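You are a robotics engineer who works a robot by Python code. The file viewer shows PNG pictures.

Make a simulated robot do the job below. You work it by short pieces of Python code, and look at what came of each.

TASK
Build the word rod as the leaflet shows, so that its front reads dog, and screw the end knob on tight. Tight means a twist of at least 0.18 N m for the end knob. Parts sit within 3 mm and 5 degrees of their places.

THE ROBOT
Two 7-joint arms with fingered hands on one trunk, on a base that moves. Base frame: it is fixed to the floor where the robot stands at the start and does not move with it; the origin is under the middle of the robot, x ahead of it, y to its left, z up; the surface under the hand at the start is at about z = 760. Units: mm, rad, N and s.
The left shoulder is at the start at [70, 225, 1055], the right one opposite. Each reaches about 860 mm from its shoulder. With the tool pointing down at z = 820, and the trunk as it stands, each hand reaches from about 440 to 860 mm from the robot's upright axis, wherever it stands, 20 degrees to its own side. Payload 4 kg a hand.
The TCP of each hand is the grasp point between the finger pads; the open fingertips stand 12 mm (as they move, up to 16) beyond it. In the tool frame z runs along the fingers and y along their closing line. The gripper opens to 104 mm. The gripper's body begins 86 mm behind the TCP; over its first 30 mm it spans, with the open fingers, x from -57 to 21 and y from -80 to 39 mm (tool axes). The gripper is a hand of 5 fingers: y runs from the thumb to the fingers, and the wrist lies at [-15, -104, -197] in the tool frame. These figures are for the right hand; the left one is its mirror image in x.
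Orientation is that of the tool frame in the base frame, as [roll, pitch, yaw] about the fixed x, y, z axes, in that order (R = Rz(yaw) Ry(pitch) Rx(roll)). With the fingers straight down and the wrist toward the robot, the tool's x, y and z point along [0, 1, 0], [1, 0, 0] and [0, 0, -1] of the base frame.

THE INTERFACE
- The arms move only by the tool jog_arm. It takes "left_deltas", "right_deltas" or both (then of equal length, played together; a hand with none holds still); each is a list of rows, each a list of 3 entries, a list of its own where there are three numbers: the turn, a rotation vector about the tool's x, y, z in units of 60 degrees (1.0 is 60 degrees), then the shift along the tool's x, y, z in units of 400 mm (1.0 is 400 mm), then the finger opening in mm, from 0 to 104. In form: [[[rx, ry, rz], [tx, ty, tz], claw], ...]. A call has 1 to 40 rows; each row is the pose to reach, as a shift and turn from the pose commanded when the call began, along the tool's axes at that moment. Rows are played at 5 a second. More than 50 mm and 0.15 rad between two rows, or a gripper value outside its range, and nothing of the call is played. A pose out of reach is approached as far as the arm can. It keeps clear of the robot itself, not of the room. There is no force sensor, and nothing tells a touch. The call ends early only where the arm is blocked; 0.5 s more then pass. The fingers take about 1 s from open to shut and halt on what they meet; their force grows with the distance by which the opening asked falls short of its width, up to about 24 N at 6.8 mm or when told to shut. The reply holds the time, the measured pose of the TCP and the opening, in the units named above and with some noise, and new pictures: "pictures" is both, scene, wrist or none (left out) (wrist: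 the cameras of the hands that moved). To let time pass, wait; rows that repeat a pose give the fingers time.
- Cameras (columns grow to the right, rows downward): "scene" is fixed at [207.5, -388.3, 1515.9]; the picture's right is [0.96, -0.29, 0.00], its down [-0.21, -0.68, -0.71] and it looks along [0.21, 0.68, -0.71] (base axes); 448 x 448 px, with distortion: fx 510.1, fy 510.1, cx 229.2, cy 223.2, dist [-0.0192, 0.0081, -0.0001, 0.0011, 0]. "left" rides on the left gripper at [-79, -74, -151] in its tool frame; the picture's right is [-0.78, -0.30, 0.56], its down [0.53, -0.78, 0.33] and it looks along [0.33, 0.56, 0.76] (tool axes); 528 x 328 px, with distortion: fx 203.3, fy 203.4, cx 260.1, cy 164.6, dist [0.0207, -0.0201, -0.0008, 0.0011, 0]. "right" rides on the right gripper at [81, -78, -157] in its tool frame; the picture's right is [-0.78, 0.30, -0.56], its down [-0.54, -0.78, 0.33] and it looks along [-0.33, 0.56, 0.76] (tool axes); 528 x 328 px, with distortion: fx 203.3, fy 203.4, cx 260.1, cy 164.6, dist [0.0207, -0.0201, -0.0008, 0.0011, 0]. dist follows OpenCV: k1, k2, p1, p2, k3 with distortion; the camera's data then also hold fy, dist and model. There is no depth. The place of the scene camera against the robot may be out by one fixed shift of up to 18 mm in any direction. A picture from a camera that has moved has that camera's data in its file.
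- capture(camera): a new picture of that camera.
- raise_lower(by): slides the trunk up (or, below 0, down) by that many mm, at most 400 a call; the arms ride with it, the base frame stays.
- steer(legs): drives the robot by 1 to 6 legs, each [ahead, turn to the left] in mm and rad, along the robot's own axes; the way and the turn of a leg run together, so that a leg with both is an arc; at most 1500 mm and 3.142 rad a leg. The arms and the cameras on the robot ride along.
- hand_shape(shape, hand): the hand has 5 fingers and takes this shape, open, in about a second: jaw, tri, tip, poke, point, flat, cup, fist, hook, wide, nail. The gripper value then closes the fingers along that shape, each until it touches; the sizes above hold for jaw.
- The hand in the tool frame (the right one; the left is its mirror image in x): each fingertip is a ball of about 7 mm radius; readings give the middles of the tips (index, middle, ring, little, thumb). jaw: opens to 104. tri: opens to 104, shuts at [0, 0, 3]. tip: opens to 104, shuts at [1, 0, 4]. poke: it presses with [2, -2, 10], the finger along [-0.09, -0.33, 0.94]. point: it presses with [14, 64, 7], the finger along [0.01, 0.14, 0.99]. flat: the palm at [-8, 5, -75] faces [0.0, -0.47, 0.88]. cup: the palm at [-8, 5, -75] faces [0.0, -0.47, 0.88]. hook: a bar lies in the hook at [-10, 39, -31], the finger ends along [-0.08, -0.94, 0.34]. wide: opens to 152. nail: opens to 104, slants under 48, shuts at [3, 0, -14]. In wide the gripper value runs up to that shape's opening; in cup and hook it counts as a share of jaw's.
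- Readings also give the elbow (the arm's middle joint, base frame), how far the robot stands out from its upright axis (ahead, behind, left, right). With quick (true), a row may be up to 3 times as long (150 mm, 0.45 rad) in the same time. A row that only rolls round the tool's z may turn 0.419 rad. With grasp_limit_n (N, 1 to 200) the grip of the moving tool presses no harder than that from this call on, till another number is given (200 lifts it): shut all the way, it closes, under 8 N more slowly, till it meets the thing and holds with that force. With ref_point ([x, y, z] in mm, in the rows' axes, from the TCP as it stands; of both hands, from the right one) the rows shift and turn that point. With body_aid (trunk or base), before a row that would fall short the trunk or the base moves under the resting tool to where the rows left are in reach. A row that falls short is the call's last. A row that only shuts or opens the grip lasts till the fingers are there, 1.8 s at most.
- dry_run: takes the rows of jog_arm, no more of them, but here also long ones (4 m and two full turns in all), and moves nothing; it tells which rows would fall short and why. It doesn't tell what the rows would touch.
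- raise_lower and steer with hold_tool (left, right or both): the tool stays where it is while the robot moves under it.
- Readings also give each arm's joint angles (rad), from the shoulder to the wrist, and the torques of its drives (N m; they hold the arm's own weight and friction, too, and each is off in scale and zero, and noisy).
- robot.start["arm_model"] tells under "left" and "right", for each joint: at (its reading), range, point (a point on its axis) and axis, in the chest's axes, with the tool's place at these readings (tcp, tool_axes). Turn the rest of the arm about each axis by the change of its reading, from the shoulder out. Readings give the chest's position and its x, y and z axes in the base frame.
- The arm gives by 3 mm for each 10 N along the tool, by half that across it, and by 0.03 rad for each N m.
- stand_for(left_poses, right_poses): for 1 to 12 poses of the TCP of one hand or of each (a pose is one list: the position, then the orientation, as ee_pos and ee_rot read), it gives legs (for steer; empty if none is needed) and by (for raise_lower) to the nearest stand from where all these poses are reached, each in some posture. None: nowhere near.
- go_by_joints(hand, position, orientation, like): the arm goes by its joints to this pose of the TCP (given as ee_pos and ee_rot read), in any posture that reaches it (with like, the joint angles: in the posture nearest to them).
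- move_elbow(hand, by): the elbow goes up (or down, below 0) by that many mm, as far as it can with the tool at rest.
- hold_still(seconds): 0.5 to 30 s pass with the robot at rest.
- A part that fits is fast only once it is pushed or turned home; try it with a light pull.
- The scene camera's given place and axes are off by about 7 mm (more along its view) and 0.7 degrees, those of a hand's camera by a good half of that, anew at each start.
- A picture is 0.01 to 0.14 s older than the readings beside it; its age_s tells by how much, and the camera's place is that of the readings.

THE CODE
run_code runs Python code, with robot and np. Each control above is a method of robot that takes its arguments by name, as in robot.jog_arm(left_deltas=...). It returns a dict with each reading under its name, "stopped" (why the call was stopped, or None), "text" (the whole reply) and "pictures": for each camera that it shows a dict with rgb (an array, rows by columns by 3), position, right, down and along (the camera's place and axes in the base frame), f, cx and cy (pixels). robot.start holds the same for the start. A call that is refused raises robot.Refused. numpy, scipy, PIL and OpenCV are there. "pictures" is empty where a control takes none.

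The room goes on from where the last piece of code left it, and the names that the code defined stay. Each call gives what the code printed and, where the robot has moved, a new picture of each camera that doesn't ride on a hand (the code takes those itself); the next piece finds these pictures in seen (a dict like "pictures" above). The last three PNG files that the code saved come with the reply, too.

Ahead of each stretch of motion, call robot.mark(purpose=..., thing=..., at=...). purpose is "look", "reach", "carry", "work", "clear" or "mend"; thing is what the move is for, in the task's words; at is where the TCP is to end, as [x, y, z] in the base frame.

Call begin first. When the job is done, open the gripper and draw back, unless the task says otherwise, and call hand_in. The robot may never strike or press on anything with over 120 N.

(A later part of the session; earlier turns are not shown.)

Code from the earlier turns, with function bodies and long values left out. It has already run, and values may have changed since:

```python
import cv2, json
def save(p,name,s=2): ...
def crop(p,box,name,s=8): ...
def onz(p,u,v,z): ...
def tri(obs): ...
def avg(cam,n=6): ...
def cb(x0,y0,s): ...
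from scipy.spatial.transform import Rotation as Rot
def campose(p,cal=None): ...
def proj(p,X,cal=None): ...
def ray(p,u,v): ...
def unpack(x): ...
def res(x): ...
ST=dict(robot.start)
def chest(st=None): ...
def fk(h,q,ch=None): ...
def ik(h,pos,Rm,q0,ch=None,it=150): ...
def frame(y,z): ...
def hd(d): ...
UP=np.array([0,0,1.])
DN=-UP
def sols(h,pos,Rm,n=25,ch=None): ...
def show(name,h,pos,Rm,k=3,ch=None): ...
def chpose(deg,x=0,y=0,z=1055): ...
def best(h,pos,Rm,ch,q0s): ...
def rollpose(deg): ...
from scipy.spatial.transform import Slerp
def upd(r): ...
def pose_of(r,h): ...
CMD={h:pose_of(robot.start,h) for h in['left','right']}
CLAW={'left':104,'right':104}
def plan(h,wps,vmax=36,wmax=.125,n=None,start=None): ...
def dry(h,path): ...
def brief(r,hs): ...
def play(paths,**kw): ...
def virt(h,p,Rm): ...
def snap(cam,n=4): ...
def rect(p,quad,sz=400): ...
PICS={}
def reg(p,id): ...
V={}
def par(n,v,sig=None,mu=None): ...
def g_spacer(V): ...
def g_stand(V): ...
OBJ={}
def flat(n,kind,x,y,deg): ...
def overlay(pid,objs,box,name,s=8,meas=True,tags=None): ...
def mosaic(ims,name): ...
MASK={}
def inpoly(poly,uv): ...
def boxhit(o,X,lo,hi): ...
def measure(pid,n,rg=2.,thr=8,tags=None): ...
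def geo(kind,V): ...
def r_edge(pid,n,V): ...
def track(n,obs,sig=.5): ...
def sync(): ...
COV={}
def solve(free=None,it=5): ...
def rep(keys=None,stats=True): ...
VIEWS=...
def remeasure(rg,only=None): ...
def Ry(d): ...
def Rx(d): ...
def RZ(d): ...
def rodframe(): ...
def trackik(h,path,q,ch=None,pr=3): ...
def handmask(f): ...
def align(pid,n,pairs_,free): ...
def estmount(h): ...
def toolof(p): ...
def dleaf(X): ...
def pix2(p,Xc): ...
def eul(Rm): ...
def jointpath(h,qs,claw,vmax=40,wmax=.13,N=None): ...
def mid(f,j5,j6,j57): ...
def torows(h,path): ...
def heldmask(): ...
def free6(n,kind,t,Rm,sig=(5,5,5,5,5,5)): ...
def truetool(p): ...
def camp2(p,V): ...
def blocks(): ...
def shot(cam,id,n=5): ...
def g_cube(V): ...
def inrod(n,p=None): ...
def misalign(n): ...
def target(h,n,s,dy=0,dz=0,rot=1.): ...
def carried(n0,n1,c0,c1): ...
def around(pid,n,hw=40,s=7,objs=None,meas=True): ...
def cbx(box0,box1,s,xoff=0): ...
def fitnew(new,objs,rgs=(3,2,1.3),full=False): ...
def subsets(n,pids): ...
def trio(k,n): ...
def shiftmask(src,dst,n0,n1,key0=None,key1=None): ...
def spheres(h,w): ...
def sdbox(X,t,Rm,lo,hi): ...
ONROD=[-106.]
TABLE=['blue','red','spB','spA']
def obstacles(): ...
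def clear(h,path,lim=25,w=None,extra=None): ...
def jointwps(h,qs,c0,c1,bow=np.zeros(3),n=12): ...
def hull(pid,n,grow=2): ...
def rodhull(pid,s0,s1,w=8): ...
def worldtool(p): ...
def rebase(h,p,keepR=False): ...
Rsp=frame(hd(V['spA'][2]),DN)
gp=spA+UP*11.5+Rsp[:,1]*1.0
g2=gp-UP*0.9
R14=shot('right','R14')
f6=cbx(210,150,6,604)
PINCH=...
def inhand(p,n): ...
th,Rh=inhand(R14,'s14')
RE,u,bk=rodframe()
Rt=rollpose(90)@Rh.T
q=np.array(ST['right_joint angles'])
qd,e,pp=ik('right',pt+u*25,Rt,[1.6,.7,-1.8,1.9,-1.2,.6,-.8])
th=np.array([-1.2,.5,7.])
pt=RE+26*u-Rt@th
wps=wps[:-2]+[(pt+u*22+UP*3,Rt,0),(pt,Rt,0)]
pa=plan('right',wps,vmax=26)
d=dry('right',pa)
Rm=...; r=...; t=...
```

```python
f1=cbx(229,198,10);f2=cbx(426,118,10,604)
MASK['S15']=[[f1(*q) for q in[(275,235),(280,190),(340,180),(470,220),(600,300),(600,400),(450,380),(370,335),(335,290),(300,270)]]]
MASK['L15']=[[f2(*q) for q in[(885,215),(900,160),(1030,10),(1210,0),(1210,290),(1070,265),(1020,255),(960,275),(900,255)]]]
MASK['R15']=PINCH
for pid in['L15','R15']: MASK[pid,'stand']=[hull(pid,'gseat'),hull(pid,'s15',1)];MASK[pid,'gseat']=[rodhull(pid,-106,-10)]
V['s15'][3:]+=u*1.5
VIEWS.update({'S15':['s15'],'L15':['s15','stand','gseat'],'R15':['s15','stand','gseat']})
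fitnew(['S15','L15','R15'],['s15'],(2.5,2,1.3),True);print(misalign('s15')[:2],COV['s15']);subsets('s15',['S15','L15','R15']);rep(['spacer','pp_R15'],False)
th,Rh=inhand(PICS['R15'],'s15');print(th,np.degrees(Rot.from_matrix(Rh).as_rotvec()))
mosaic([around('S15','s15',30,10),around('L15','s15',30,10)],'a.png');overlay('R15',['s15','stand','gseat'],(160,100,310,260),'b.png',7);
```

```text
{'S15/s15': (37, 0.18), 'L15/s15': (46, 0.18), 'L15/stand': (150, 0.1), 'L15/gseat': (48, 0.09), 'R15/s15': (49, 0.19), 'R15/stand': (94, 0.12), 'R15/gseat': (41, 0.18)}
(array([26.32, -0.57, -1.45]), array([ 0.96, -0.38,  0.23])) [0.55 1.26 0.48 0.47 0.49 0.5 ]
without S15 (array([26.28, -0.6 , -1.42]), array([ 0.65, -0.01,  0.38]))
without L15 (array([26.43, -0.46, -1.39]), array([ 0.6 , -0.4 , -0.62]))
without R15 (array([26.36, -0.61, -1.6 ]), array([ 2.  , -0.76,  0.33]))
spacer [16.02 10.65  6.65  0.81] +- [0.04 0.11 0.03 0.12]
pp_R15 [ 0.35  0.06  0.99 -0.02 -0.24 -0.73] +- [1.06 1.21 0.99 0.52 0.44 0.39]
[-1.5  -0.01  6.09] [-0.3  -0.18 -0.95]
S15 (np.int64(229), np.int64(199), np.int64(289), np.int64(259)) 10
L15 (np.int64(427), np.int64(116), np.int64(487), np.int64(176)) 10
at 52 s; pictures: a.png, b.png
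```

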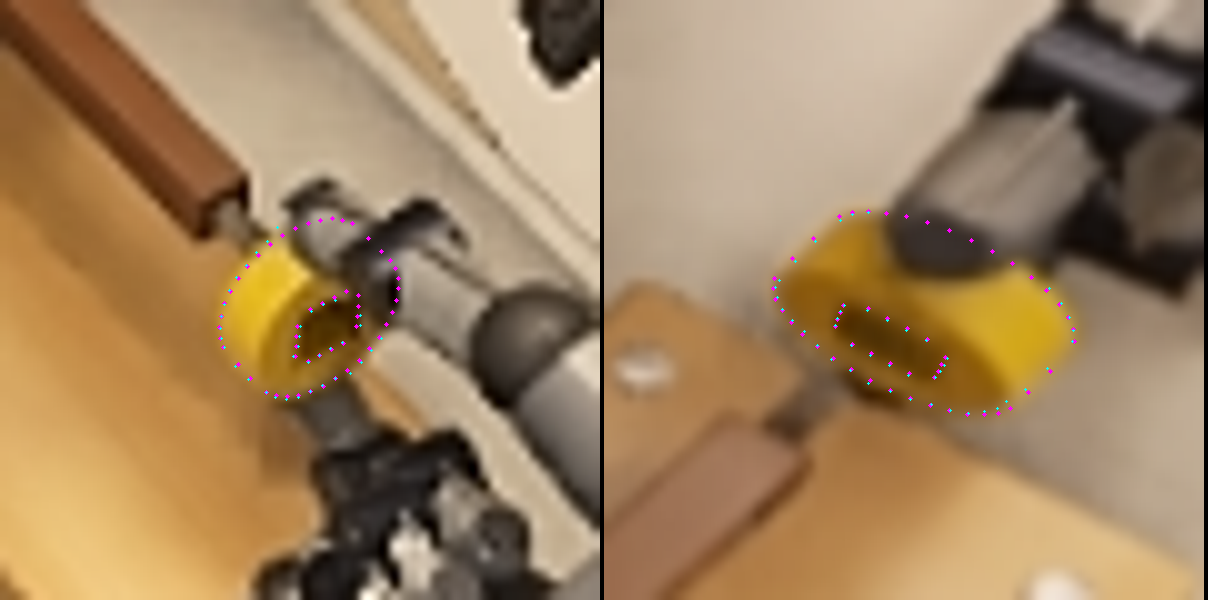

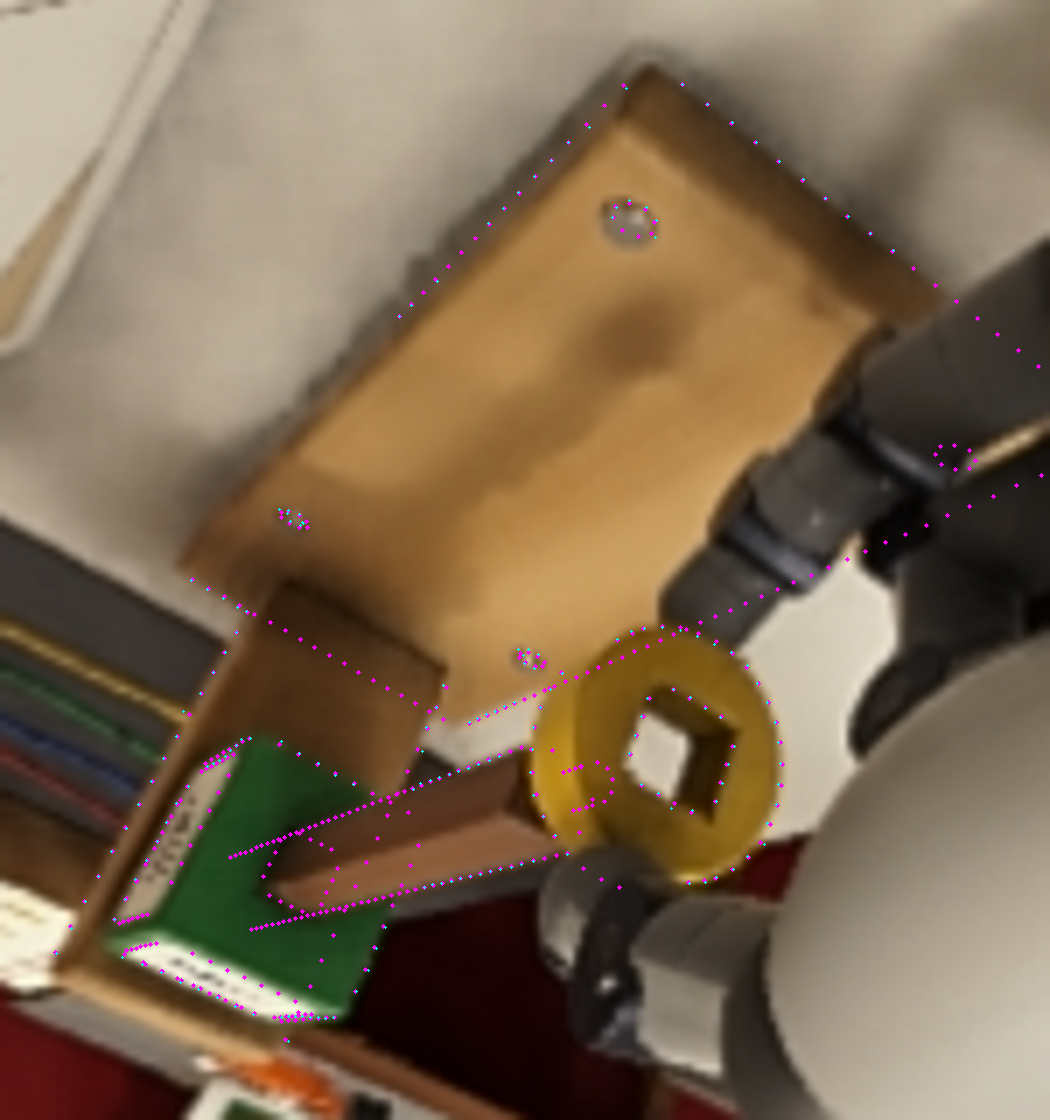

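```python
def step(k0,k1,n0,n1,path,h='right',extra_objs={}):
    c_prev=CMD[h];r=play({h:path});carried(n0,n1,c_prev,CMD[h]);trio(k1,None)
    own='R' if h=='right' else 'L'
    for c_ in'SLR':
        a_,b_=f'{c_}{k0}',f'{c_}{k1}'
        if a_ not in VIEWS: continue
        if a_ in MASK:
            if c_==own: MASK[b_]=MASK[a_]
            else: shiftmask(a_,b_,n0,n1)
        VIEWS[b_]=[n1 if x==n0 else x for x in VIEWS[a_]]
        parts=[x for x in VIEWS[b_] if x!='stand' and x not in TABLE]
        if 'stand' in VIEWS[b_]: MASK[b_,'stand']=[hull(b_,x,1) for x in parts]
        for x in parts:
            if x!=n1: MASK[b_,x]=[rodhull(b_,inrod(x)[0][0]+(21 if OBJ[x][0]=='cube' else 5),5),hull(b_,n1,1)]
    return r
pA,RA=target('right','s15',20,rot=.8);pB,_=target('right','s15',8.5,rot=.8)
r=step(15,16,'s15','s16',[(pA+(pB-pA)*f,RA,0) for f in(0,.45,.85,1)])
fitnew(['S16','L16','R16'],['s16'],(2,1.3));print(misalign('s16')[:2]);subsets('s16',['S16','L16','R16'])
mosaic([around('S16','s16',25,8),around('L16','s16',25,8),around('R16','s16',33,6)],'a.png')
```

```text
t 52.9 stopped None
right [451.4 214.7 849.2] err [-4.52 -0.17 -0.35] deg [-0.15  0.31 -0.18] w 28.9 q [1.374, 0.819, -1.658, 1.915, -1.3, 0.543, -0.585] elb [467.4, -285.4, 1008.0]
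{'S16/s16': (39, 0.18), 'L16/s16': (43, 0.3), 'L16/stand': (135, 0.11), 'L16/gseat': (48, 0.09), 'R16/s16': (49, 0.13), 'R16/stand': (80, 0.19), 'R16/gseat': (41, 0.19)}
(array([ 8.67, -1.18,  0.97]), array([-1.25,  0.32,  0.09]))
without S16 (array([ 8.59, -1.27,  1.01]), array([-1.36,  1.28,  0.43]))
without L16 (array([ 8.93, -1.03,  1.1 ]), array([-1.14,  0.15, -1.1 ]))
without R16 (array([ 8.68, -1.15,  0.82]), array([-0.4 , -0.32,  0.73]))
S16 (np.int64(228), np.int64(197), np.int64(278), np.int64(247)) 8
L16 (np.int64(423), np.int64(130), np.int64(473), np.int64(180)) 8
R16 (np.int64(220), np.int64(174), np.int64(286), np.int64(240)) 6
at 53 s; pictures: scene, a.png
```

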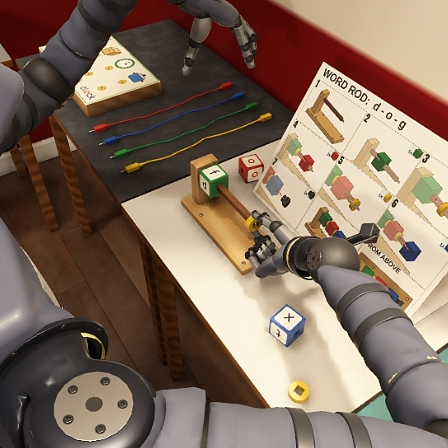

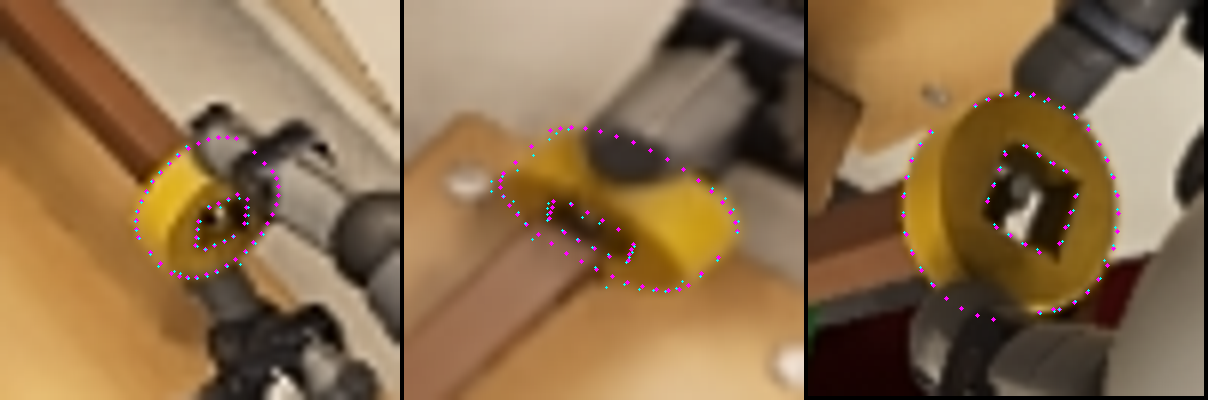

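```python
pA,RA=target('right','s16',6.8,rot=.4)
r=step(16,17,'s16','s17',[(pA,RA,0)])
fitnew(['S17','L17','R17'],['s17'],(2,1.3));print(misalign('s17')[:2]);subsets('s17',['S17','L17','R17'])
mosaic([around('S17','s17',25,8),around('L17','s17',25,8),around('R17','s17',33,6)],'a.png')
```

```text
t 53.4 stopped None
right [453.8 216.8 847.5] err [-2.74 -0.2  -1.12] deg [-0.3   0.25 -0.09] w 28.9 q [1.377, 0.81, -1.663, 1.908, -1.312, 0.541, -0.579] elb [466.7, -281.2, 1010.0]
{'S17/s17': (39, 0.13), 'L17/s17': (41, 0.2), 'L17/stand': (132, 0.1), 'L17/gseat': (48, 0.09), 'R17/s17': (50, 0.15), 'R17/stand': (74, 0.21), 'R17/gseat': (41, 0.15)}
(array([ 7.08,  0.2 , -0.32]), array([-2.12,  0.69, -0.87]))
without S17 (array([ 7.  ,  0.15, -0.32]), array([-1.58,  1.04, -0.52]))
without L17 (array([ 7.19,  0.3 , -0.28]), array([-1.33,  0.54, -1.66]))
without R17 (array([ 7.13,  0.13, -0.44]), array([-4.31,  0.47, -1.04]))
S17 (np.int64(228), np.int64(197), np.int64(278), np.int64(247)) 8
L17 (np.int64(421), np.int64(131), np.int64(471), np.int64(181)) 8
R17 (np.int64(220), np.int64(174), np.int64(286), np.int64(240)) 6
at 53 s; pictures: scene, a.png
```

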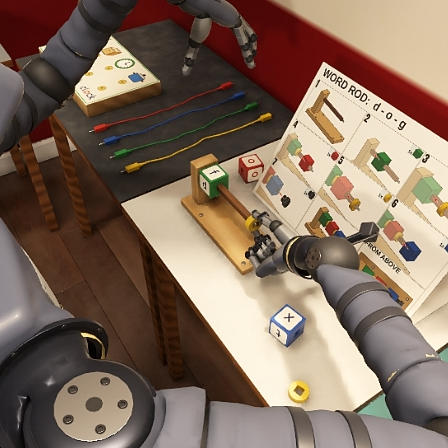

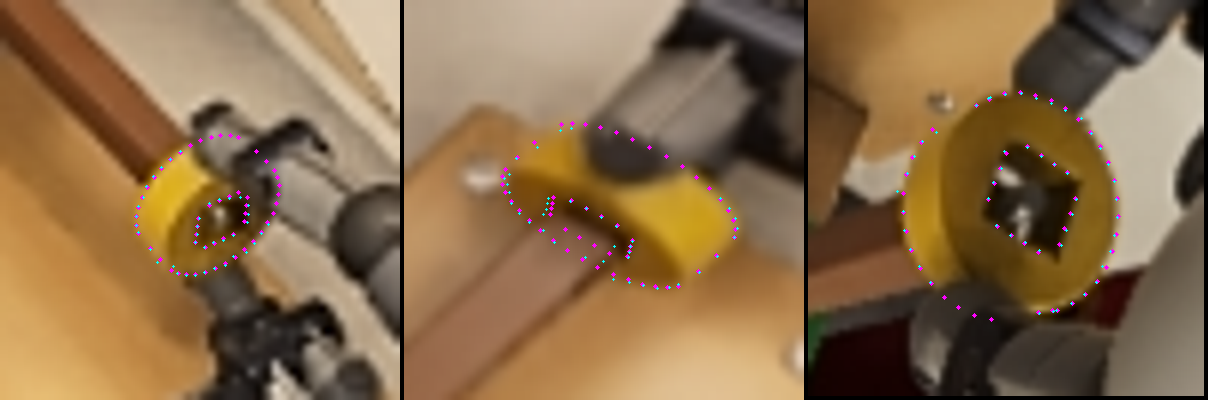

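```python
pA,RA=target('right','s17',5.5,rot=.3);pB,_=target('right','s17',0,rot=.3)
r=step(17,18,'s17','s18',[(pA+(pB-pA)*f,RA,0) for f in(0,.33,.66,1)])
fitnew(['S18','L18','R18'],['s18'],(2.5,2,1.3));print(misalign('s18')[:2]);print(inhand(PICS['R18'],'s18')[0],r['right_fingertips'])
mosaic([around('S18','s18',25,8),around('L18','s18',25,8),around('R18','s18',33,6)],'a.png')
```

```text
t 54.7 stopped None
right [453.2 220.9 848.3] err [-1.2  -2.86 -0.7 ] deg [0.11 0.19 0.11] w 29.0 q [1.375, 0.796, -1.66, 1.897, -1.318, 0.539, -0.586] elb [469.7, -278.2, 1008.7]
{'S18/s18': (36, 0.15), 'L18/s18': (30, 0.21), 'L18/stand': (128, 0.09), 'L18/gseat': (48, 0.09), 'R18/s18': (48, 0.14), 'R18/stand': (90, 0.18), 'R18/gseat': (41, 0.2)}
(array([ 2.21,  0.75, -0.11]), array([1.53, 0.47, 5.76]))
[-1.92  0.14  6.08] [[0.3, 21.3, 3.6], [-9.7, -1.9, -57.4], [-24.8, -5.3, -64.9], [-37.1, -6.2, -69.9], [-0.2, -21.4, 3.2]]
S18 (np.int64(227), np.int64(195), np.int64(277), np.int64(245)) 8
L18 (np.int64(418), np.int64(133), np.int64(468), np.int64(183)) 8
R18 (np.int64(221), np.int64(174), np.int64(287), np.int64(240)) 6
at 55 s; pictures: scene, a.png
```

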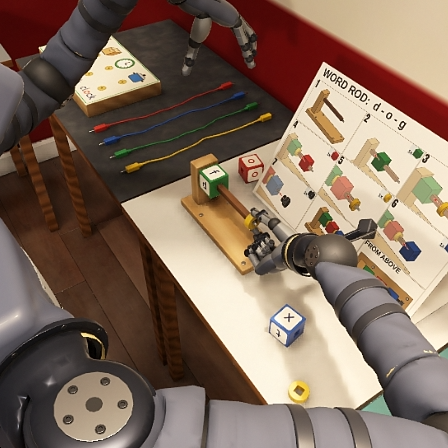

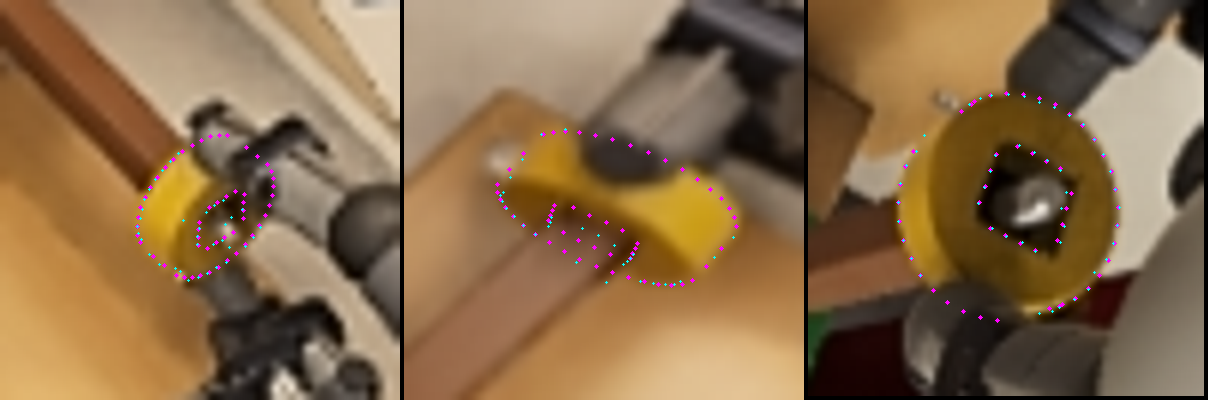

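```python
MASK['L18']=MASK['L18']+[rodhull('L18',-40,-3,7)]
fitnew(['S18','L18','R18'],['s18'],(2.5,2,1.5,1.3));print(misalign('s18')[:2]);subsets('s18',['S18','L18','R18']);print(ST['right_joint torques'])
mosaic([around('S18','s18',20,12),around('L18','s18',20,12),around('R18','s18',24,10)],'a.png')
mosaic([overlay(p_,[],bx,None,s_) for p_,bx,s_ in[('S18',(232,200,272,240),12),('L18',(423,138,463,178),12),('R18',(230,183,278,231),10)]],'b.png')
```

```text
{'S18/s18': (36, 0.15), 'L18/s18': (20, 0.13), 'L18/stand': (111, 0.1), 'L18/gseat': (48, 0.09), 'R18/s18': (47, 0.16), 'R18/stand': (90, 0.17), 'R18/gseat': (41, 0.19)}
(array([2.41, 0.85, 0.04]), array([0.35, 0.62, 5.98]))
without S18 (array([2.46, 0.83, 0.13]), array([0.64, 1.61, 6.61]))
without L18 (array([2.43, 0.87, 0.03]), array([0.21, 0.18, 5.95]))
without R18 (array([ 2.43,  0.86, -0.18]), array([-2.23,  0.47,  5.26]))
[15.44, 0.13, 7.39, 1.19, 0.19, -0.81, 0.14]
S18 (np.int64(232), np.int64(200), np.int64(272), np.int64(240)) 12
L18 (np.int64(423), np.int64(138), np.int64(463), np.int64(178)) 12
R18 (np.int64(230), np.int64(183), np.int64(278), np.int64(231)) 10
at 55 s; pictures: a.png, b.png
```

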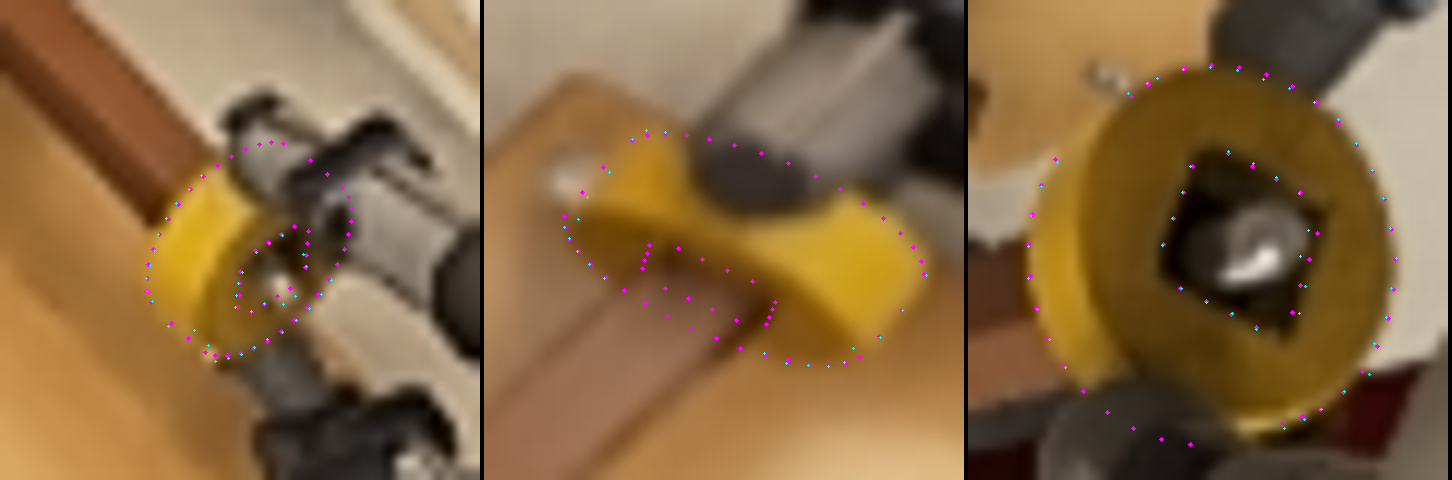

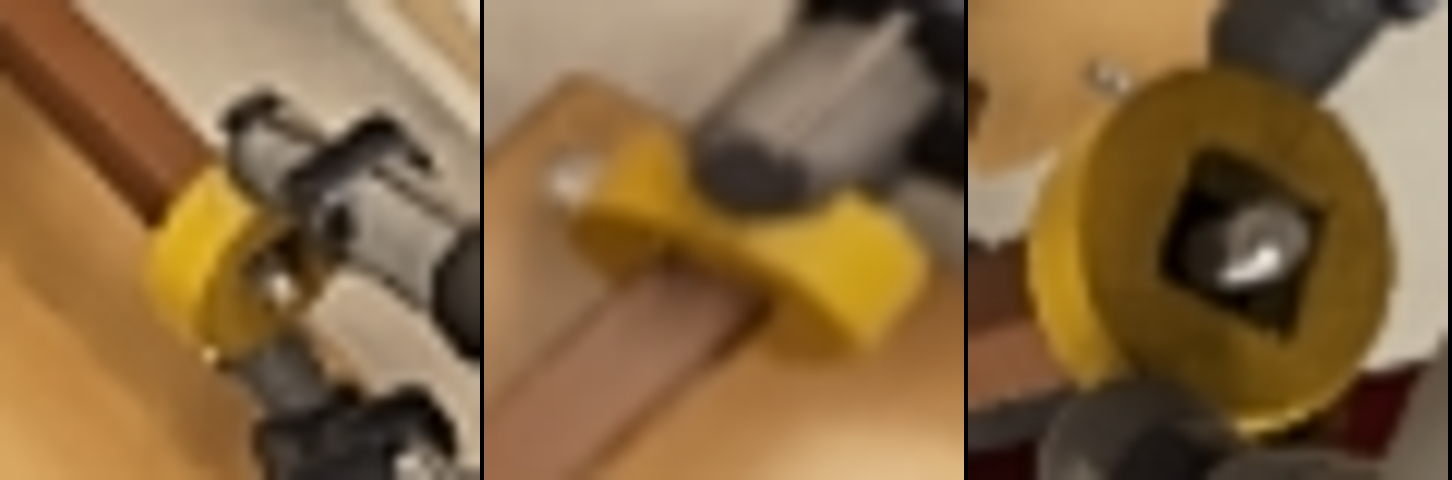

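```python
pA,RA=target('right','s18',3.5,rot=.8);pB,_=target('right','s18',-10,rot=.8)
r=step(18,19,'s18','s19',[(pA+(pB-pA)*f,RA,0) for f in(0,.15,.4,.7,1)])
fitnew(['S19','L19','R19'],['s19'],(3,2.5,2,1.3));print(misalign('s19')[:2]);print(inhand(PICS['R19'],'s19')[0],r['right_fingertips'],r['right_joint torques'])
mosaic([around('S19','s19',20,12),around('L19','s19',20,12),around('R19','s19',24,10)],'a.png')
```

```text
t 56.0 stopped None
right [448.6 234.5 849. ] err [-1.3  -0.72  0.02] deg [-0.11  0.4   0.19] w 26.9 q [1.438, 0.757, -1.738, 1.944, -1.538, 0.464, -0.276] elb [472.4, -263.1, 1019.3]
{'S19/s19': (36, 0.15), 'L19/s19': (23, 0.22), 'L19/stand': (115, 0.12), 'L19/gseat': (48, 0.09), 'R19/s19': (44, 0.18), 'R19/stand': (55, 0.26), 'R19/gseat': (41, 0.28)}
(array([-12.16,  -0.34,  -0.03]), array([-2.35,  0.2 , -1.81]))
[-1.48  0.09  6.16] [[-0.6, 20.8, 4.3], [-9.7, -1.9, -57.4], [-24.8, -5.3, -64.9], [-37.1, -6.2, -69.9], [-0.2, -21.4, 3.2]] [15.4, -0.2, 7.4, 1.98, 0.12, -0.66, 0.07]
S19 (np.int64(227), np.int64(195), np.int64(267), np.int64(235)) 12
L19 (np.int64(416), np.int64(146), np.int64(456), np.int64(186)) 12
R19 (np.int64(229), np.int64(183), np.int64(277), np.int64(231)) 10
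at 56 s; pictures: scene, a.png
```

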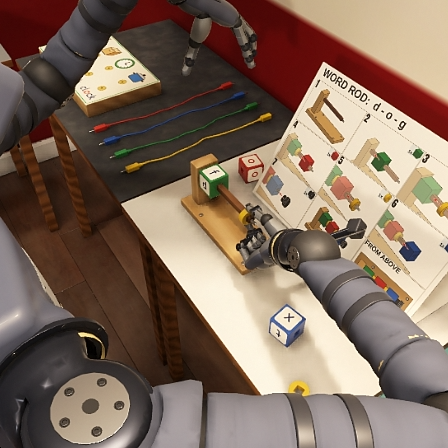

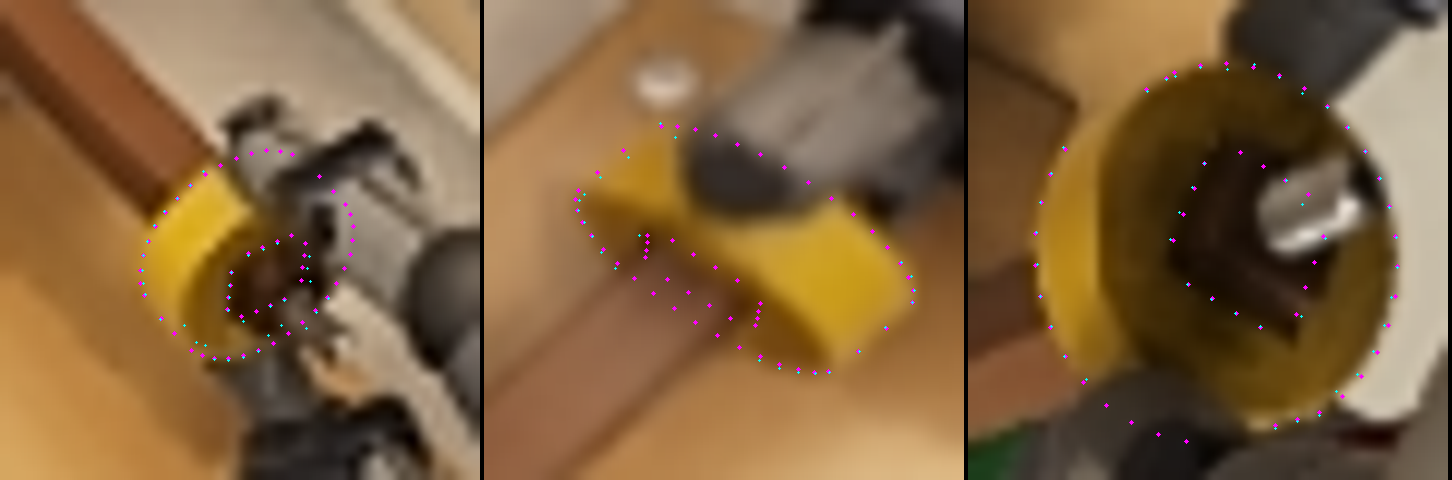

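```python
RE,u,bk=rodframe();p0,R0_=CMD['right'];piv=p0+R0_@[0,0,3.8]+bk*.2;s0=misalign('s19')[0][0]
def piv_pose(s,deg):
    Rm=RZ(deg)@R0_;return piv+u*(s-s0)-Rm@[0,0,3.8],Rm,0
seq=[(-13,-2),(-15,-6),(-18,-11),(-22,-16),(-28,-21),(-36,-25),(-47,-27),(-60,-27),(-73,-27),(-85,-27),(-94,-27),(-99,-27),(-101.5,-27)]
pa=[piv_pose(*x) for x in seq];clear('right',pa,w=30,lim=14,extra=[[-9.7,-2,-57,8]]);d=dry('right',pa);trackik('right',pa,np.array(ST['right_joint angles']),pr=2)
if 'every row' in d['text']:
    r=play({'right':pa});print(r['right_fingertips'],r['right_joint torques'])
    trio(20,None);ts,Rs=OBJ['stand'][1](V,None);free6('s20','spacer',ts-u*100.9,Rs@misalign('s19')[2])
    mosaic([around('S20','s20',25,8),around('L20','s20',25,8),around('R20','s20',40,5)],'a.png')
```

```text
clearance {'rod': (8.1, 'row', 12, 'sph', 1), 'parts': (-5.4, 'row', 12, 'sph', 1)}
every row is in reach
right fingertips at the last pose, as now bent (base frame): [[421.0, 325.0, 827.0], [397.0, 269.0, 851.0], [379.0, 266.0, 854.0], [366.0, 264.0, 855.0], [422.0, 324.0, 869.0]]
0 [ 1.45  0.76 -1.76  1.96 -1.65  0.44 -0.14] 0.000 [ 474. -263. 1025.] [465.  40. 955.]
2 [ 1.41  0.74 -1.73  2.05 -2.14  0.51  0.42] 0.000 [ 474. -258. 1014.] [432.  44. 955.]
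4 [ 1.28  0.67 -1.6   2.11 -2.46  0.74  0.76] 0.000 [ 472. -240.  980.] [395.  60. 955.]
6 [ 1.23  0.57 -1.56  2.11 -2.59  0.91  0.91] 0.000 [ 471. -209.  961.] [369.  84. 955.]
8 [ 1.23  0.49 -1.55  2.05 -2.6   0.93  0.93] 0.000 [ 472. -181.  957.] [362. 109. 955.]
10 [ 1.23  0.42 -1.55  2.01 -2.61  0.95  0.94] 0.000 [ 471. -159.  955.] [356. 130. 955.]
12 [ 1.23  0.4  -1.55  1.99 -2.61  0.95  0.94] 0.000 [ 470. -152.  954.] [354. 137. 955.]
t 59.1 stopped None
right [420.8 319.3 848.2] err [-2.84 -1.91 -0.78] deg [-0.12  0.29 -0.02] w 27.3 q [1.236, 0.398, -1.552, 1.998, -2.601, 0.963, 0.949] elb [471.5, -150.5, 955.7]
[[-0.6, 20.4, 4.7], [-8.7, -2.5, -59.3], [-24.7, -3.7, -66.2], [-37.0, -6.3, -70.5], [-0.2, -21.4, 3.2]] [14.99, -2.87, 6.89, 3.3, -0.28, -1.06, -0.03]
S20 (np.int64(195), np.int64(163), np.int64(245), np.int64(213)) 8
L20 (np.int64(363), np.int64(185), np.int64(413), np.int64(235)) 8
R20 (np.int64(213), np.int64(167), np.int64(293), np.int64(247)) 5
at 59 s; pictures: scene, a.png
```

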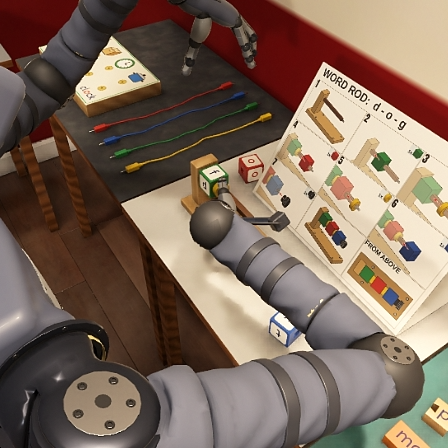

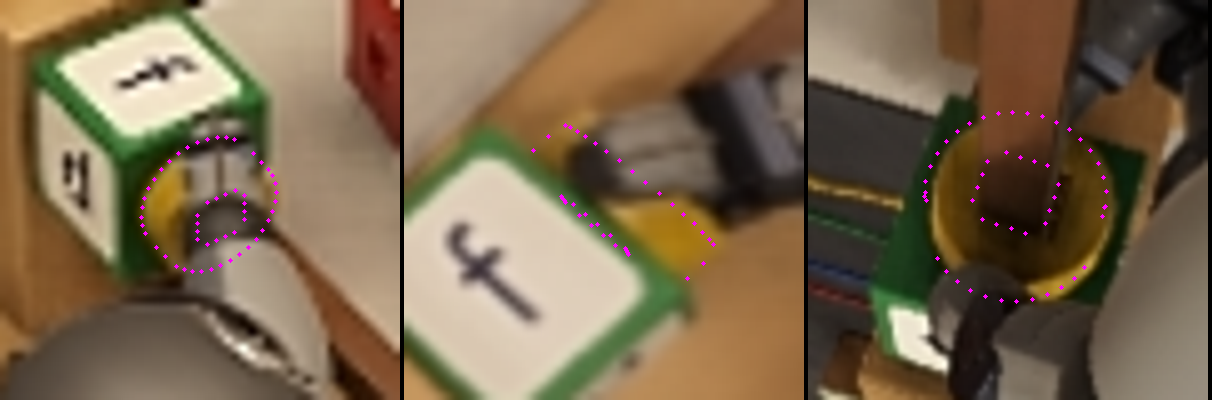

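```python
f1=cbx(195,163,8);f2=cbx(363,185,8,404);f3=cbx(213,167,5,808)
MASK['S20']=[[f1(*q) for q in[(180,110),(250,100),(262,200),(340,330),(340,400),(0,400),(60,300),(180,280)]]]
MASK['L20']=[[f2(*q) for q in[(560,150),(600,110),(800,50),(800,220),(720,225),(580,205)]]];MASK['L20','s20']=[hull('L20','gseat',1)]
MASK['R20']=[[f3(*q) for q in[(970,-400),(1090,-400),(1075,240),(970,240)]],[f3(*q) for q in[(920,300),(960,255),(1040,295),(1090,300),(1130,200),(1200,130),(1060,130),(1100,0),(2000,-200),(2000,1200),(930,420)]]]
for pid in['L20','R20']: MASK[pid,'stand']=[hull(pid,'gseat'),hull(pid,'s20')]
MASK['R20','gseat']=[hull('R20','s20',0)]
VIEWS.update({'S20':['s20'],'L20':['s20','gseat','stand'],'R20':['s20','gseat','stand']})
fitnew(['S20','L20','R20'],['s20'],(2,1.5,1.3));print(misalign('s20')[:2])
mosaic([around('S20','s20',25,8),around('L20','s20',25,8),around('R20','s20',40,5,['s20','gseat'])],'a.png')
def face(pid,n,ax,sg,sz=300,up=None):
    t,Rm=OBJ[n][1](V,PICS[pid]);nrm=Rm[:,ax]*sg;rt=Rm[:,0];upv=np.cross(nrm,rt);g_=(np.arange(sz)+.5)/sz*48-24
    X=t+nrm*21.05+g_[None,:,None]*rt-g_[:,None,None]*upv
    uv=pj(PICS[pid],X.reshape(-1,3),V).reshape(sz,sz,2).astype(np.float32)
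    im=cv2.remap(PICS[pid]['rgb'],uv[...,0],uv[...,1],cv2.INTER_CUBIC);cv2.line(im,(0,sz//2),(20,sz//2),(0,0,255),1);cv2.line(im,(sz-20,sz//2),(sz,sz//2),(0,0,255),1);cv2.circle(im,(sz//2,sz//2),2,(0,0,255),-1)
    return im
mosaic([face('S0','red',2,1),face('L0','red',2,1),face('S0','red',1,-1),face('R3','blue',2,1),face('R3','green2',2,1)],'b.png')
save(PICS['R20'],'c.png',2)
```

```text
{'S20/s20': (20, 0.14), 'L20/s20': (9, 0.09), 'L20/gseat': (50, 0.12), 'L20/stand': (132, 0.11), 'R20/s20': (21, 0.14), 'R20/gseat': (27, 0.2), 'R20/stand': (80, 0.26)}
(array([-99.  ,  -0.97,   0.44]), array([ 7.21, -5.33,  0.58]))
S20 (np.int64(195), np.int64(163), np.int64(245), np.int64(213)) 8
L20 (np.int64(365), np.int64(183), np.int64(415), np.int64(233)) 8
R20 (np.int64(215), np.int64(167), np.int64(295), np.int64(247)) 5
at 59 s; pictures: a.png, b.png, c.png
```

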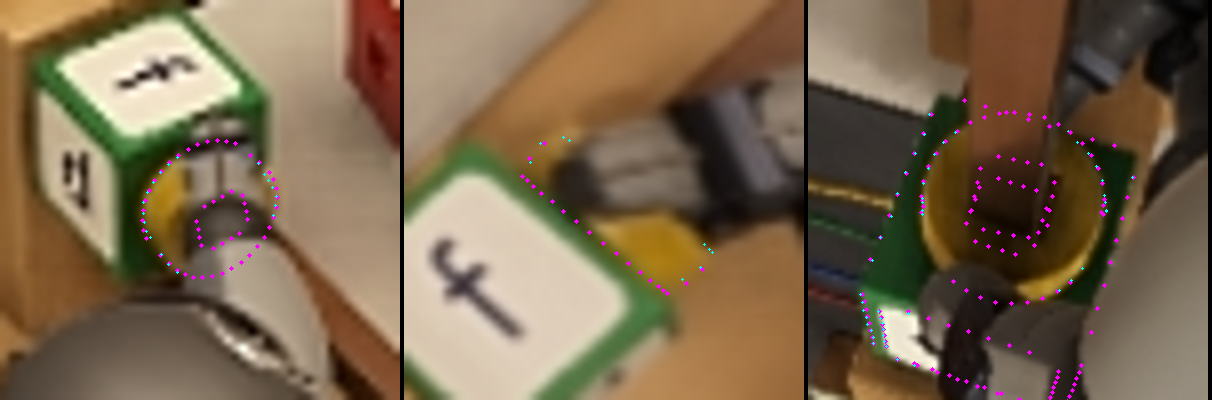

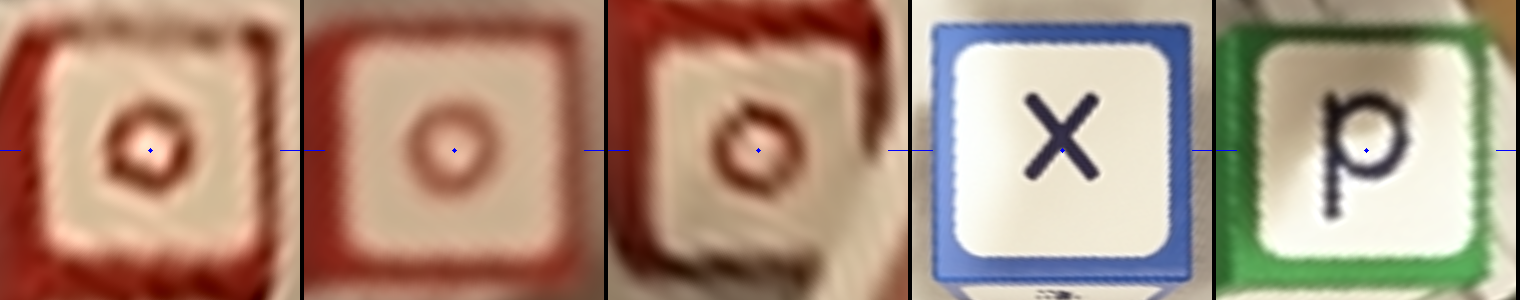

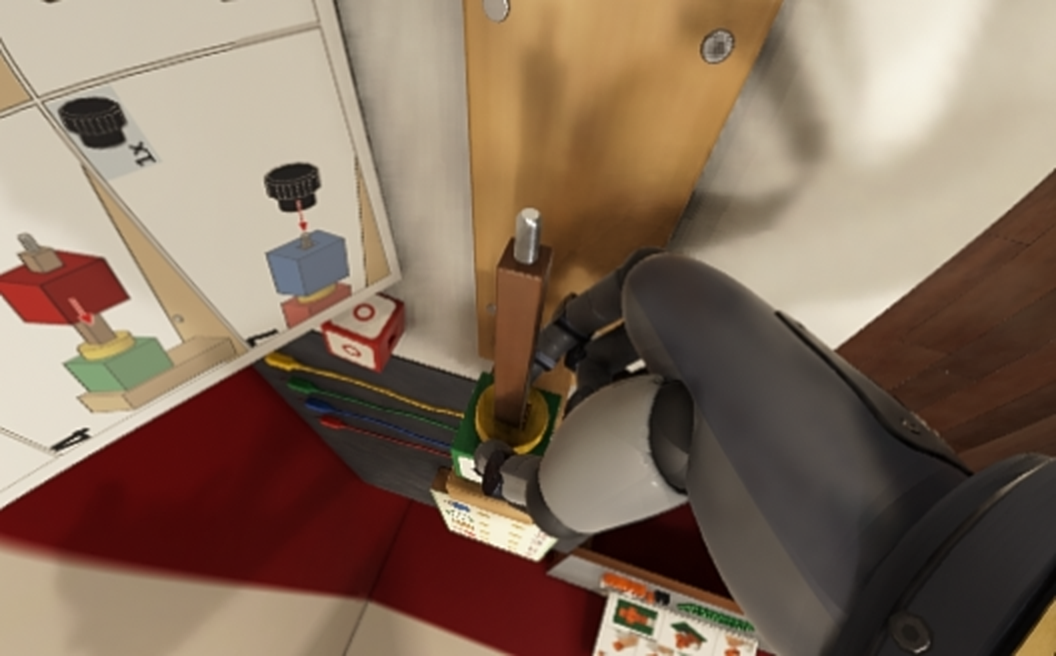

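```python
ONROD[0]=-95
CMD['left']=worldtool(PICS['L20']);print(CMD['left'][0],pose_of(ST,'left')[0])
ql=np.array(ST['left_joint angles']);Rc=np.r_[V['red'][:2],V['tz'][0]+21]
TABLE.remove('red')
for tilt in(0,12,20,28):
    Rr=frame(hd(V['red'][2]-90),DN)@Ry(tilt);gpr=Rc-Rr[:,2]*7
    print(tilt,Rr[:,2]);clear('left',[(gpr-Rr[:,2]*z,Rr,60) for z in(80,40,20,0)],lim=40)
Rr=frame(hd(V['red'][2]-90),DN)@Ry(15);gpr=Rc-Rr[:,2]*7
pa=plan('left',[(gpr-Rr[:,2]*70,Rr,60),(gpr,Rr,60)]);q2=trackik('left',pa,ql,pr=5);dry('left',pa)
for nm,yy in(('near',bk),('far',-bk)):
    Ri=frame(yy,DN)@Ry(15);print(nm)
    pb=plan('left',[(gpr+UP*130,Rr,0),(RE+45*u+UP*70,Ri,0),(RE+45*u,Ri,0),(RE-75*u,Ri,0)],start=(gpr,Rr),vmax=60,wmax=.2);trackik('left',pb,q2,pr=4);dry('left',pa[::2]+pb)
```

```text
[ 445.4   418.02 1051.55] [ 443.5  420.  1052. ]
0 [ 0.  0. -1.]
clearance {'leaflet': (-5.3, 'row', 2, 'sph', 3), 'table': (16.9, 'row', 3, 'sph', 0)}
12 [ 0.21  0.02 -0.98]
clearance {'leaflet': (-5.4, 'row', 3, 'sph', 3), 'table': (15.2, 'row', 3, 'sph', 0)}
20 [ 0.34  0.03 -0.94]
clearance {'post': (39.5, 'row', 1, 'sph', 6), 'leaflet': (-4.9, 'row', 3, 'sph', 3), 'table': (14.0, 'row', 3, 'sph', 0)}
28 [ 0.47  0.04 -0.88]
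clearance {'post': (22.0, 'row', 1, 'sph', 6), 'parts': (29.1, 'row', 0, 'sph', 4), 'leaflet': (-4.2, 'row', 3, 'sph', 3), 'table': (12.8, 'row', 3, 'sph', 0)}
0 [ 1.36  0.59 -0.59  1.65  1.13 -1.83  0.27] 0.000 [ 150.  508. 1015.] [ 342.  436. 1249.]
5 [ 1.25  0.6  -0.54  1.52  1.35 -1.68 -0.39] 0.000 [141. 508. 986.] [ 366.  489. 1199.]
10 [ 1.16  0.52 -0.59  1.23  1.49 -1.67 -1.21] 0.000 [155. 489. 955.] [ 427.  530. 1097.]
15 [ 1.12  0.39 -0.67  0.87  1.46 -1.6  -1.71] 0.000 [182. 457. 935.] [477. 541. 983.]
every row is in reach
left fingertips at the last pose, as now bent (base frame): [[522.0, 384.0, 784.0], [539.0, 384.0, 788.0], [554.0, 385.0, 796.0], [563.0, 389.0, 818.0], [516.0, 501.0, 787.0]]
near
0 [ 1.14  0.4  -0.67  0.89  1.46 -1.63 -1.69] 0.000 [183. 459. 942.] [ 477.  541. 1000.]
4 [ 1.2   0.47 -0.63  1.23  1.42 -1.61 -1.12] 0.000 [171. 480. 964.] [ 443.  500. 1113.]
8 [ 1.12  0.38 -0.83  1.89  0.83 -1.65  0.17] 0.000 [187. 452. 934.] [ 372.  279. 1113.]
12 [ 1.39  0.14 -1.27  1.84  0.74 -1.98  1.16] 0.000 [ 254.  394. 1004.] [ 372.  122. 1095.]
16 [ 1.28  0.53 -1.3   2.04  0.7  -1.79  1.07] 0.000 [167. 488. 978.] [ 339.  237. 1042.]
left hand would fall short: row 22, 23, 24 (row 22: the arm would meet the other arm; short by 9.0 mm and 0.0 rad; another posture of the arm reaches the last pose; with body_aid the robot looks for a place from which the rows are in reach)
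left fingertips at the last pose, as now bent (base frame): [[485.0, 313.0, 844.0], [481.0, 330.0, 847.0], [478.0, 345.0, 855.0], [472.0, 353.0, 877.0], [371.0, 286.0, 846.0]]
far
0 [ 1.14  0.4  -0.67  0.89  1.47 -1.63 -1.69] 0.000 [183. 460. 942.] [ 477.  541. 1000.]
4 [ 1.37  0.31 -0.69  0.8   1.55 -1.92 -1.8 ] 0.000 [ 219.  446. 1008.] [ 502.  517. 1113.]
8 [ 1.45  0.16 -1.12  1.05  1.97 -1.98 -1.99] 0.000 [ 254.  400. 1025.] [ 537.  306. 1113.]
12 [ 1.48  0.17 -1.45  1.05  2.07 -1.93 -2.37] 0.000 [ 252.  404. 1030.] [ 541.  290. 1042.]
14 [ 1.5   0.34 -1.48  1.11  2.07 -1.98 -2.48] 0.000 [ 220.  449. 1034.] [ 519.  365. 1042.]
left hand would fall short: row 18, 19, 20, 21, 22, 23 (row 18: the arm would meet the other arm; short by 5.0 mm and 0.035 rad; another posture of the arm reaches the last pose; with body_aid the robot looks for a place from which the rows are in reach)
left fingertips at the last pose, as now bent (base frame): [[371.0, 291.0, 843.0], [374.0, 275.0, 847.0], [377.0, 260.0, 855.0], [383.0, 251.0, 877.0], [484.0, 318.0, 846.0]]
at 59 s; pictures: scene
```

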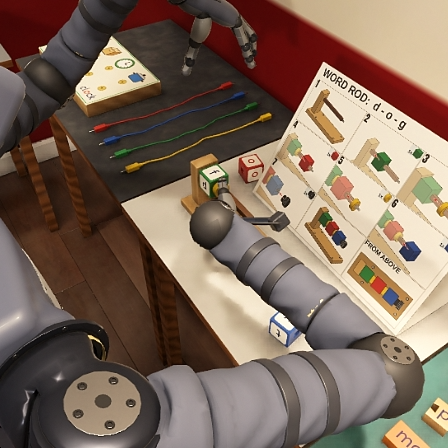

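```python
p0,R0_=CMD['right'];p1=p0-u*1.5
back=p0-bk*52+u*52+UP*10
pa=[(p1,R0_,0),(p1,R0_,52)];CLAW['right']=52
pa+=plan('right',[(p0-bk*18+u*16,R0_,52),(back,R0_,52)],vmax=26,start=(p1,R0_));clear('right',pa[3:],w=38,extra=[[-9.7,-2,-50,8]])
robot.mark(purpose='clear',thing='first spacer',at=back.round().tolist())
d=dry('right',pa)
r=play({'right':pa})
q=np.array(ST['right_joint angles']);spB=np.r_[V['spB'][:2],V['tz'][0]]
for dh in(0,-90):
    Rb=frame(hd(V['spB'][2]+dh),DN)
    pb=plan('right',[(np.array([410,120,880.]),Slerp([0,1],Rot.from_matrix([R0_,Rb]))(.45).as_matrix(),52),(spB+UP*80,Rb,52),(spB+UP*12,Rb,52)]);print(dh,len(pb));qq=trackik('right',pb,q,pr=4);dry('right',pb);clear('right',pb,w=40)
    pc=plan('right',[(spB+UP*110,Rb,0),(RE+70*u+UP*30,rollpose(90),0),(RE+10*u,rollpose(90),0)],start=(spB+UP*12,Rb));trackik('right',pc,qq,pr=5)
```

```text
clearance {'rod': (12.3, 'row', 0, 'sph', 0), 'plate': (20.5, 'row', 0, 'sph', 5), 'parts': (2.2, 'row', 0, 'sph', 1)}
every row is in reach
right fingertips at the last pose, as now bent (base frame): [[387.0, 261.0, 838.0], [361.0, 203.0, 861.0], [343.0, 200.0, 863.0], [331.0, 199.0, 865.0], [386.0, 260.0, 880.0]]
t 61.8 stopped None
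right [384.6 256.7 858.3] err [-3.43 -0.17 -0.68] deg [-0.3   0.28 -0.08] w 52.0 q [1.194, 0.531, -1.553, 2.264, -2.677, 1.08, 1.021] elb [470.4, -199.0, 944.6]
0 18
0 [ 1.22  0.55 -1.55  2.27 -2.63  1.08  0.99] 0.000 [ 472. -202.  958.] [322.  69. 971.]
4 [ 1.56  0.7  -1.58  2.32 -1.97  1.22  0.56] 0.000 [ 481. -244. 1054.] [ 355.   40. 1051.]
8 [ 1.75  0.78 -1.63  2.32 -1.62  1.54  0.17] 0.000 [ 471. -271. 1101.] [ 371.   23. 1091.]
12 [ 1.83  0.86 -1.78  2.39 -1.61  1.85 -0.12] 0.000 [ 459. -299. 1111.] [ 367.   -5. 1073.]
16 [ 1.68  0.73 -1.99  2.35 -1.83  1.91 -0.11] 0.000 [ 478. -256. 1077.] [356.  14. 981.]
17 [ 1.66  0.72 -2.01  2.34 -1.86  1.9  -0.11] 0.000 [ 478. -253. 1071.] [356.  14. 970.]
every row is in reach
right fingertips at the last pose, as now bent (base frame): [[444.0, -91.0, 769.0], [416.0, -66.0, 820.0], [401.0, -72.0, 829.0], [390.0, -78.0, 835.0], [406.0, -36.0, 770.0]]
clearance {'table': (0.9, 'row', 17, 'sph', 0), 'spB': (3.0, 'row', 17, 'sph', 14)}
0 [ 1.68  0.73 -1.99  2.35 -1.83  1.91 -0.11] 0.000 [ 478. -255. 1077.] [356.  14. 980.]
5 [ 1.9   0.95 -1.8   2.38 -1.56  1.83 -0.3 ] 0.000 [ 445. -326. 1120.] [ 384.  -23. 1090.]
10 [ 1.76  1.12 -1.69  2.22 -1.44  1.35 -0.49] 0.000 [ 422. -371. 1085.] [ 458.  -63. 1084.]
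15 [ 1.47  1.03 -1.62  2.01 -1.23  0.77 -0.67] 0.000 [ 441. -345. 1038.] [ 506.  -43. 1006.]
19 [ 1.38  0.8  -1.67  1.9  -1.3   0.54 -0.59] 0.000 [ 468. -279. 1010.] [493.  26. 952.]
-90 18
0 [ 1.21  0.54 -1.54  2.27 -2.63  1.09  1.02] 0.000 [ 471. -200.  955.] [320.  70. 972.]
4 [ 1.43  0.64 -1.42  2.31 -1.96  1.34  1.02] 0.000 [ 482. -227. 1020.] [ 348.   50. 1057.]
8 [ 1.52  0.76 -1.37  2.21 -1.44  1.6   0.99] 0.000 [ 476. -264. 1049.] [ 401.   33. 1098.]
12 [ 1.52  0.92 -1.45  2.08 -1.17  1.86  0.96] 0.000 [ 458. -312. 1047.] [ 471.   -3. 1075.]
16 [ 1.38  0.86 -1.57  1.92 -1.23  1.88  0.94] 0.000 [ 462. -298. 1013.] [505.   8. 980.]
17 [ 1.36  0.86 -1.58  1.91 -1.25  1.86  0.93] 0.000 [ 461. -297. 1009.] [505.   8. 970.]
every row is in reach
right fingertips at the last pose, as now bent (base frame): [[398.0, -83.0, 769.0], [424.0, -54.0, 820.0], [417.0, -39.0, 829.0], [411.0, -29.0, 835.0], [453.0, -45.0, 770.0]]
clearance {'table': (0.9, 'row', 17, 'sph', 0), 'spB': (3.0, 'row', 17, 'sph', 14)}
0 [ 1.38  0.86 -1.57  1.92 -1.22  1.88  0.95] 0.000 [ 462. -298. 1014.] [505.   8. 981.]
5 [ 1.56  0.98 -1.45  2.07 -1.12  1.89  0.82] 0.000 [ 449. -331. 1056.] [ 483.  -23. 1088.]
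10 [ 1.46  1.12 -1.33  2.2  -1.3   1.54  0.34] 0.000 [ 423. -372. 1044.] [ 465.  -67. 1089.]
15 [ 1.26  1.1  -1.28  2.13 -1.4   1.06 -0.2 ] 0.000 [ 423. -367. 1011.] [ 485.  -64. 1035.]
20 [ 1.11  0.81 -1.31  1.91 -1.46  0.75 -0.55] 0.000 [ 450. -290.  955.] [495.  17. 957.]
21 [ 1.11  0.79 -1.32  1.9  -1.48  0.74 -0.53] 0.000 [ 452. -282.  951.] [493.  26. 952.]
at 62 s; pictures: scene
```

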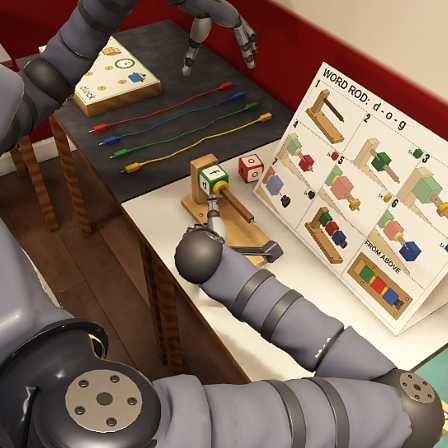

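```python
trio(21,None)
Rb=frame(hd(V['spB'][2]-90),DN);R0_=CMD['right'][1]
Rr=frame(hd(V['red'][2]-90),DN)@Ry(15);ax=hd(V['red'][2]);side=hd(V['red'][2]+90)
gpr=Rc-Rr[:,2]*7-ax*4+side*2.5
robot.mark(purpose='reach',thing='red letter cube',at=gpr.round().tolist())
r=upd(robot.hand_shape(shape='tri',hand='left'));CLAW['left']=104
pl=plan('left',[(gpr-Rr[:,2]*62,Rr,53)],n=17)
pb=plan('right',[(np.array([405,120,880.]),Slerp([0,1],Rot.from_matrix([R0_,Rb]))(.45).as_matrix(),52),(spB+UP*70,Rb,52)],n=17)
clear('left',pl);clear('right',pb,w=40)
d=robot.dry_run(left_deltas=torows('left',pl),right_deltas=torows('right',pb));print(d['text'])
if 'short' not in d['text']:
    r=play({'left':pl,'right':pb});print(r['left_fingertips'])
    trio(22,None);overlay('L22',['red','stand'],(0,0,528,328),'a.png',3);overlay('R22',['spB','blue'],(0,0,528,328),'b.png',2)
```

```text
clearance {}
clearance {}
every row is in reach
left fingertips at the last pose, as now bent (base frame): [[500.0, 384.0, 843.0], [517.0, 385.0, 847.0], [511.0, 452.0, 904.0], [521.0, 454.0, 911.0], [496.0, 501.0, 846.0]]
right fingertips at the last pose, as now bent (base frame): [[398.0, -83.0, 827.0], [424.0, -54.0, 878.0], [417.0, -39.0, 887.0], [411.0, -29.0, 893.0], [453.0, -44.0, 828.0]]
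t 66.5 stopped None
left [500.7 441.4 847.1] err [-2.26  0.17 -1.44] deg [-0.19 -0.09 -0.2 ] w 52.8 q [1.155, 0.48, -0.677, 1.042, 1.538, -1.676, -1.578] elb [166.6, 480.1, 949.6]
right [424.4 -64.8 830.9] err [-3.28 -1.    0.01] deg [ 0.06  0.22 -0.12] w 52.1 q [1.6, 0.876, -1.698, 1.953, -1.072, 1.861, 0.955] elb [465.5, -299.9, 1060.4]
[[-8.3, 34.9, 3.8], [8.9, 33.0, 3.5], [24.9, -7.1, -55.3], [35.3, -7.6, -62.4], [-0.5, -35.4, 3.2]]
at 67 s; pictures: scene, a.png, b.png
```

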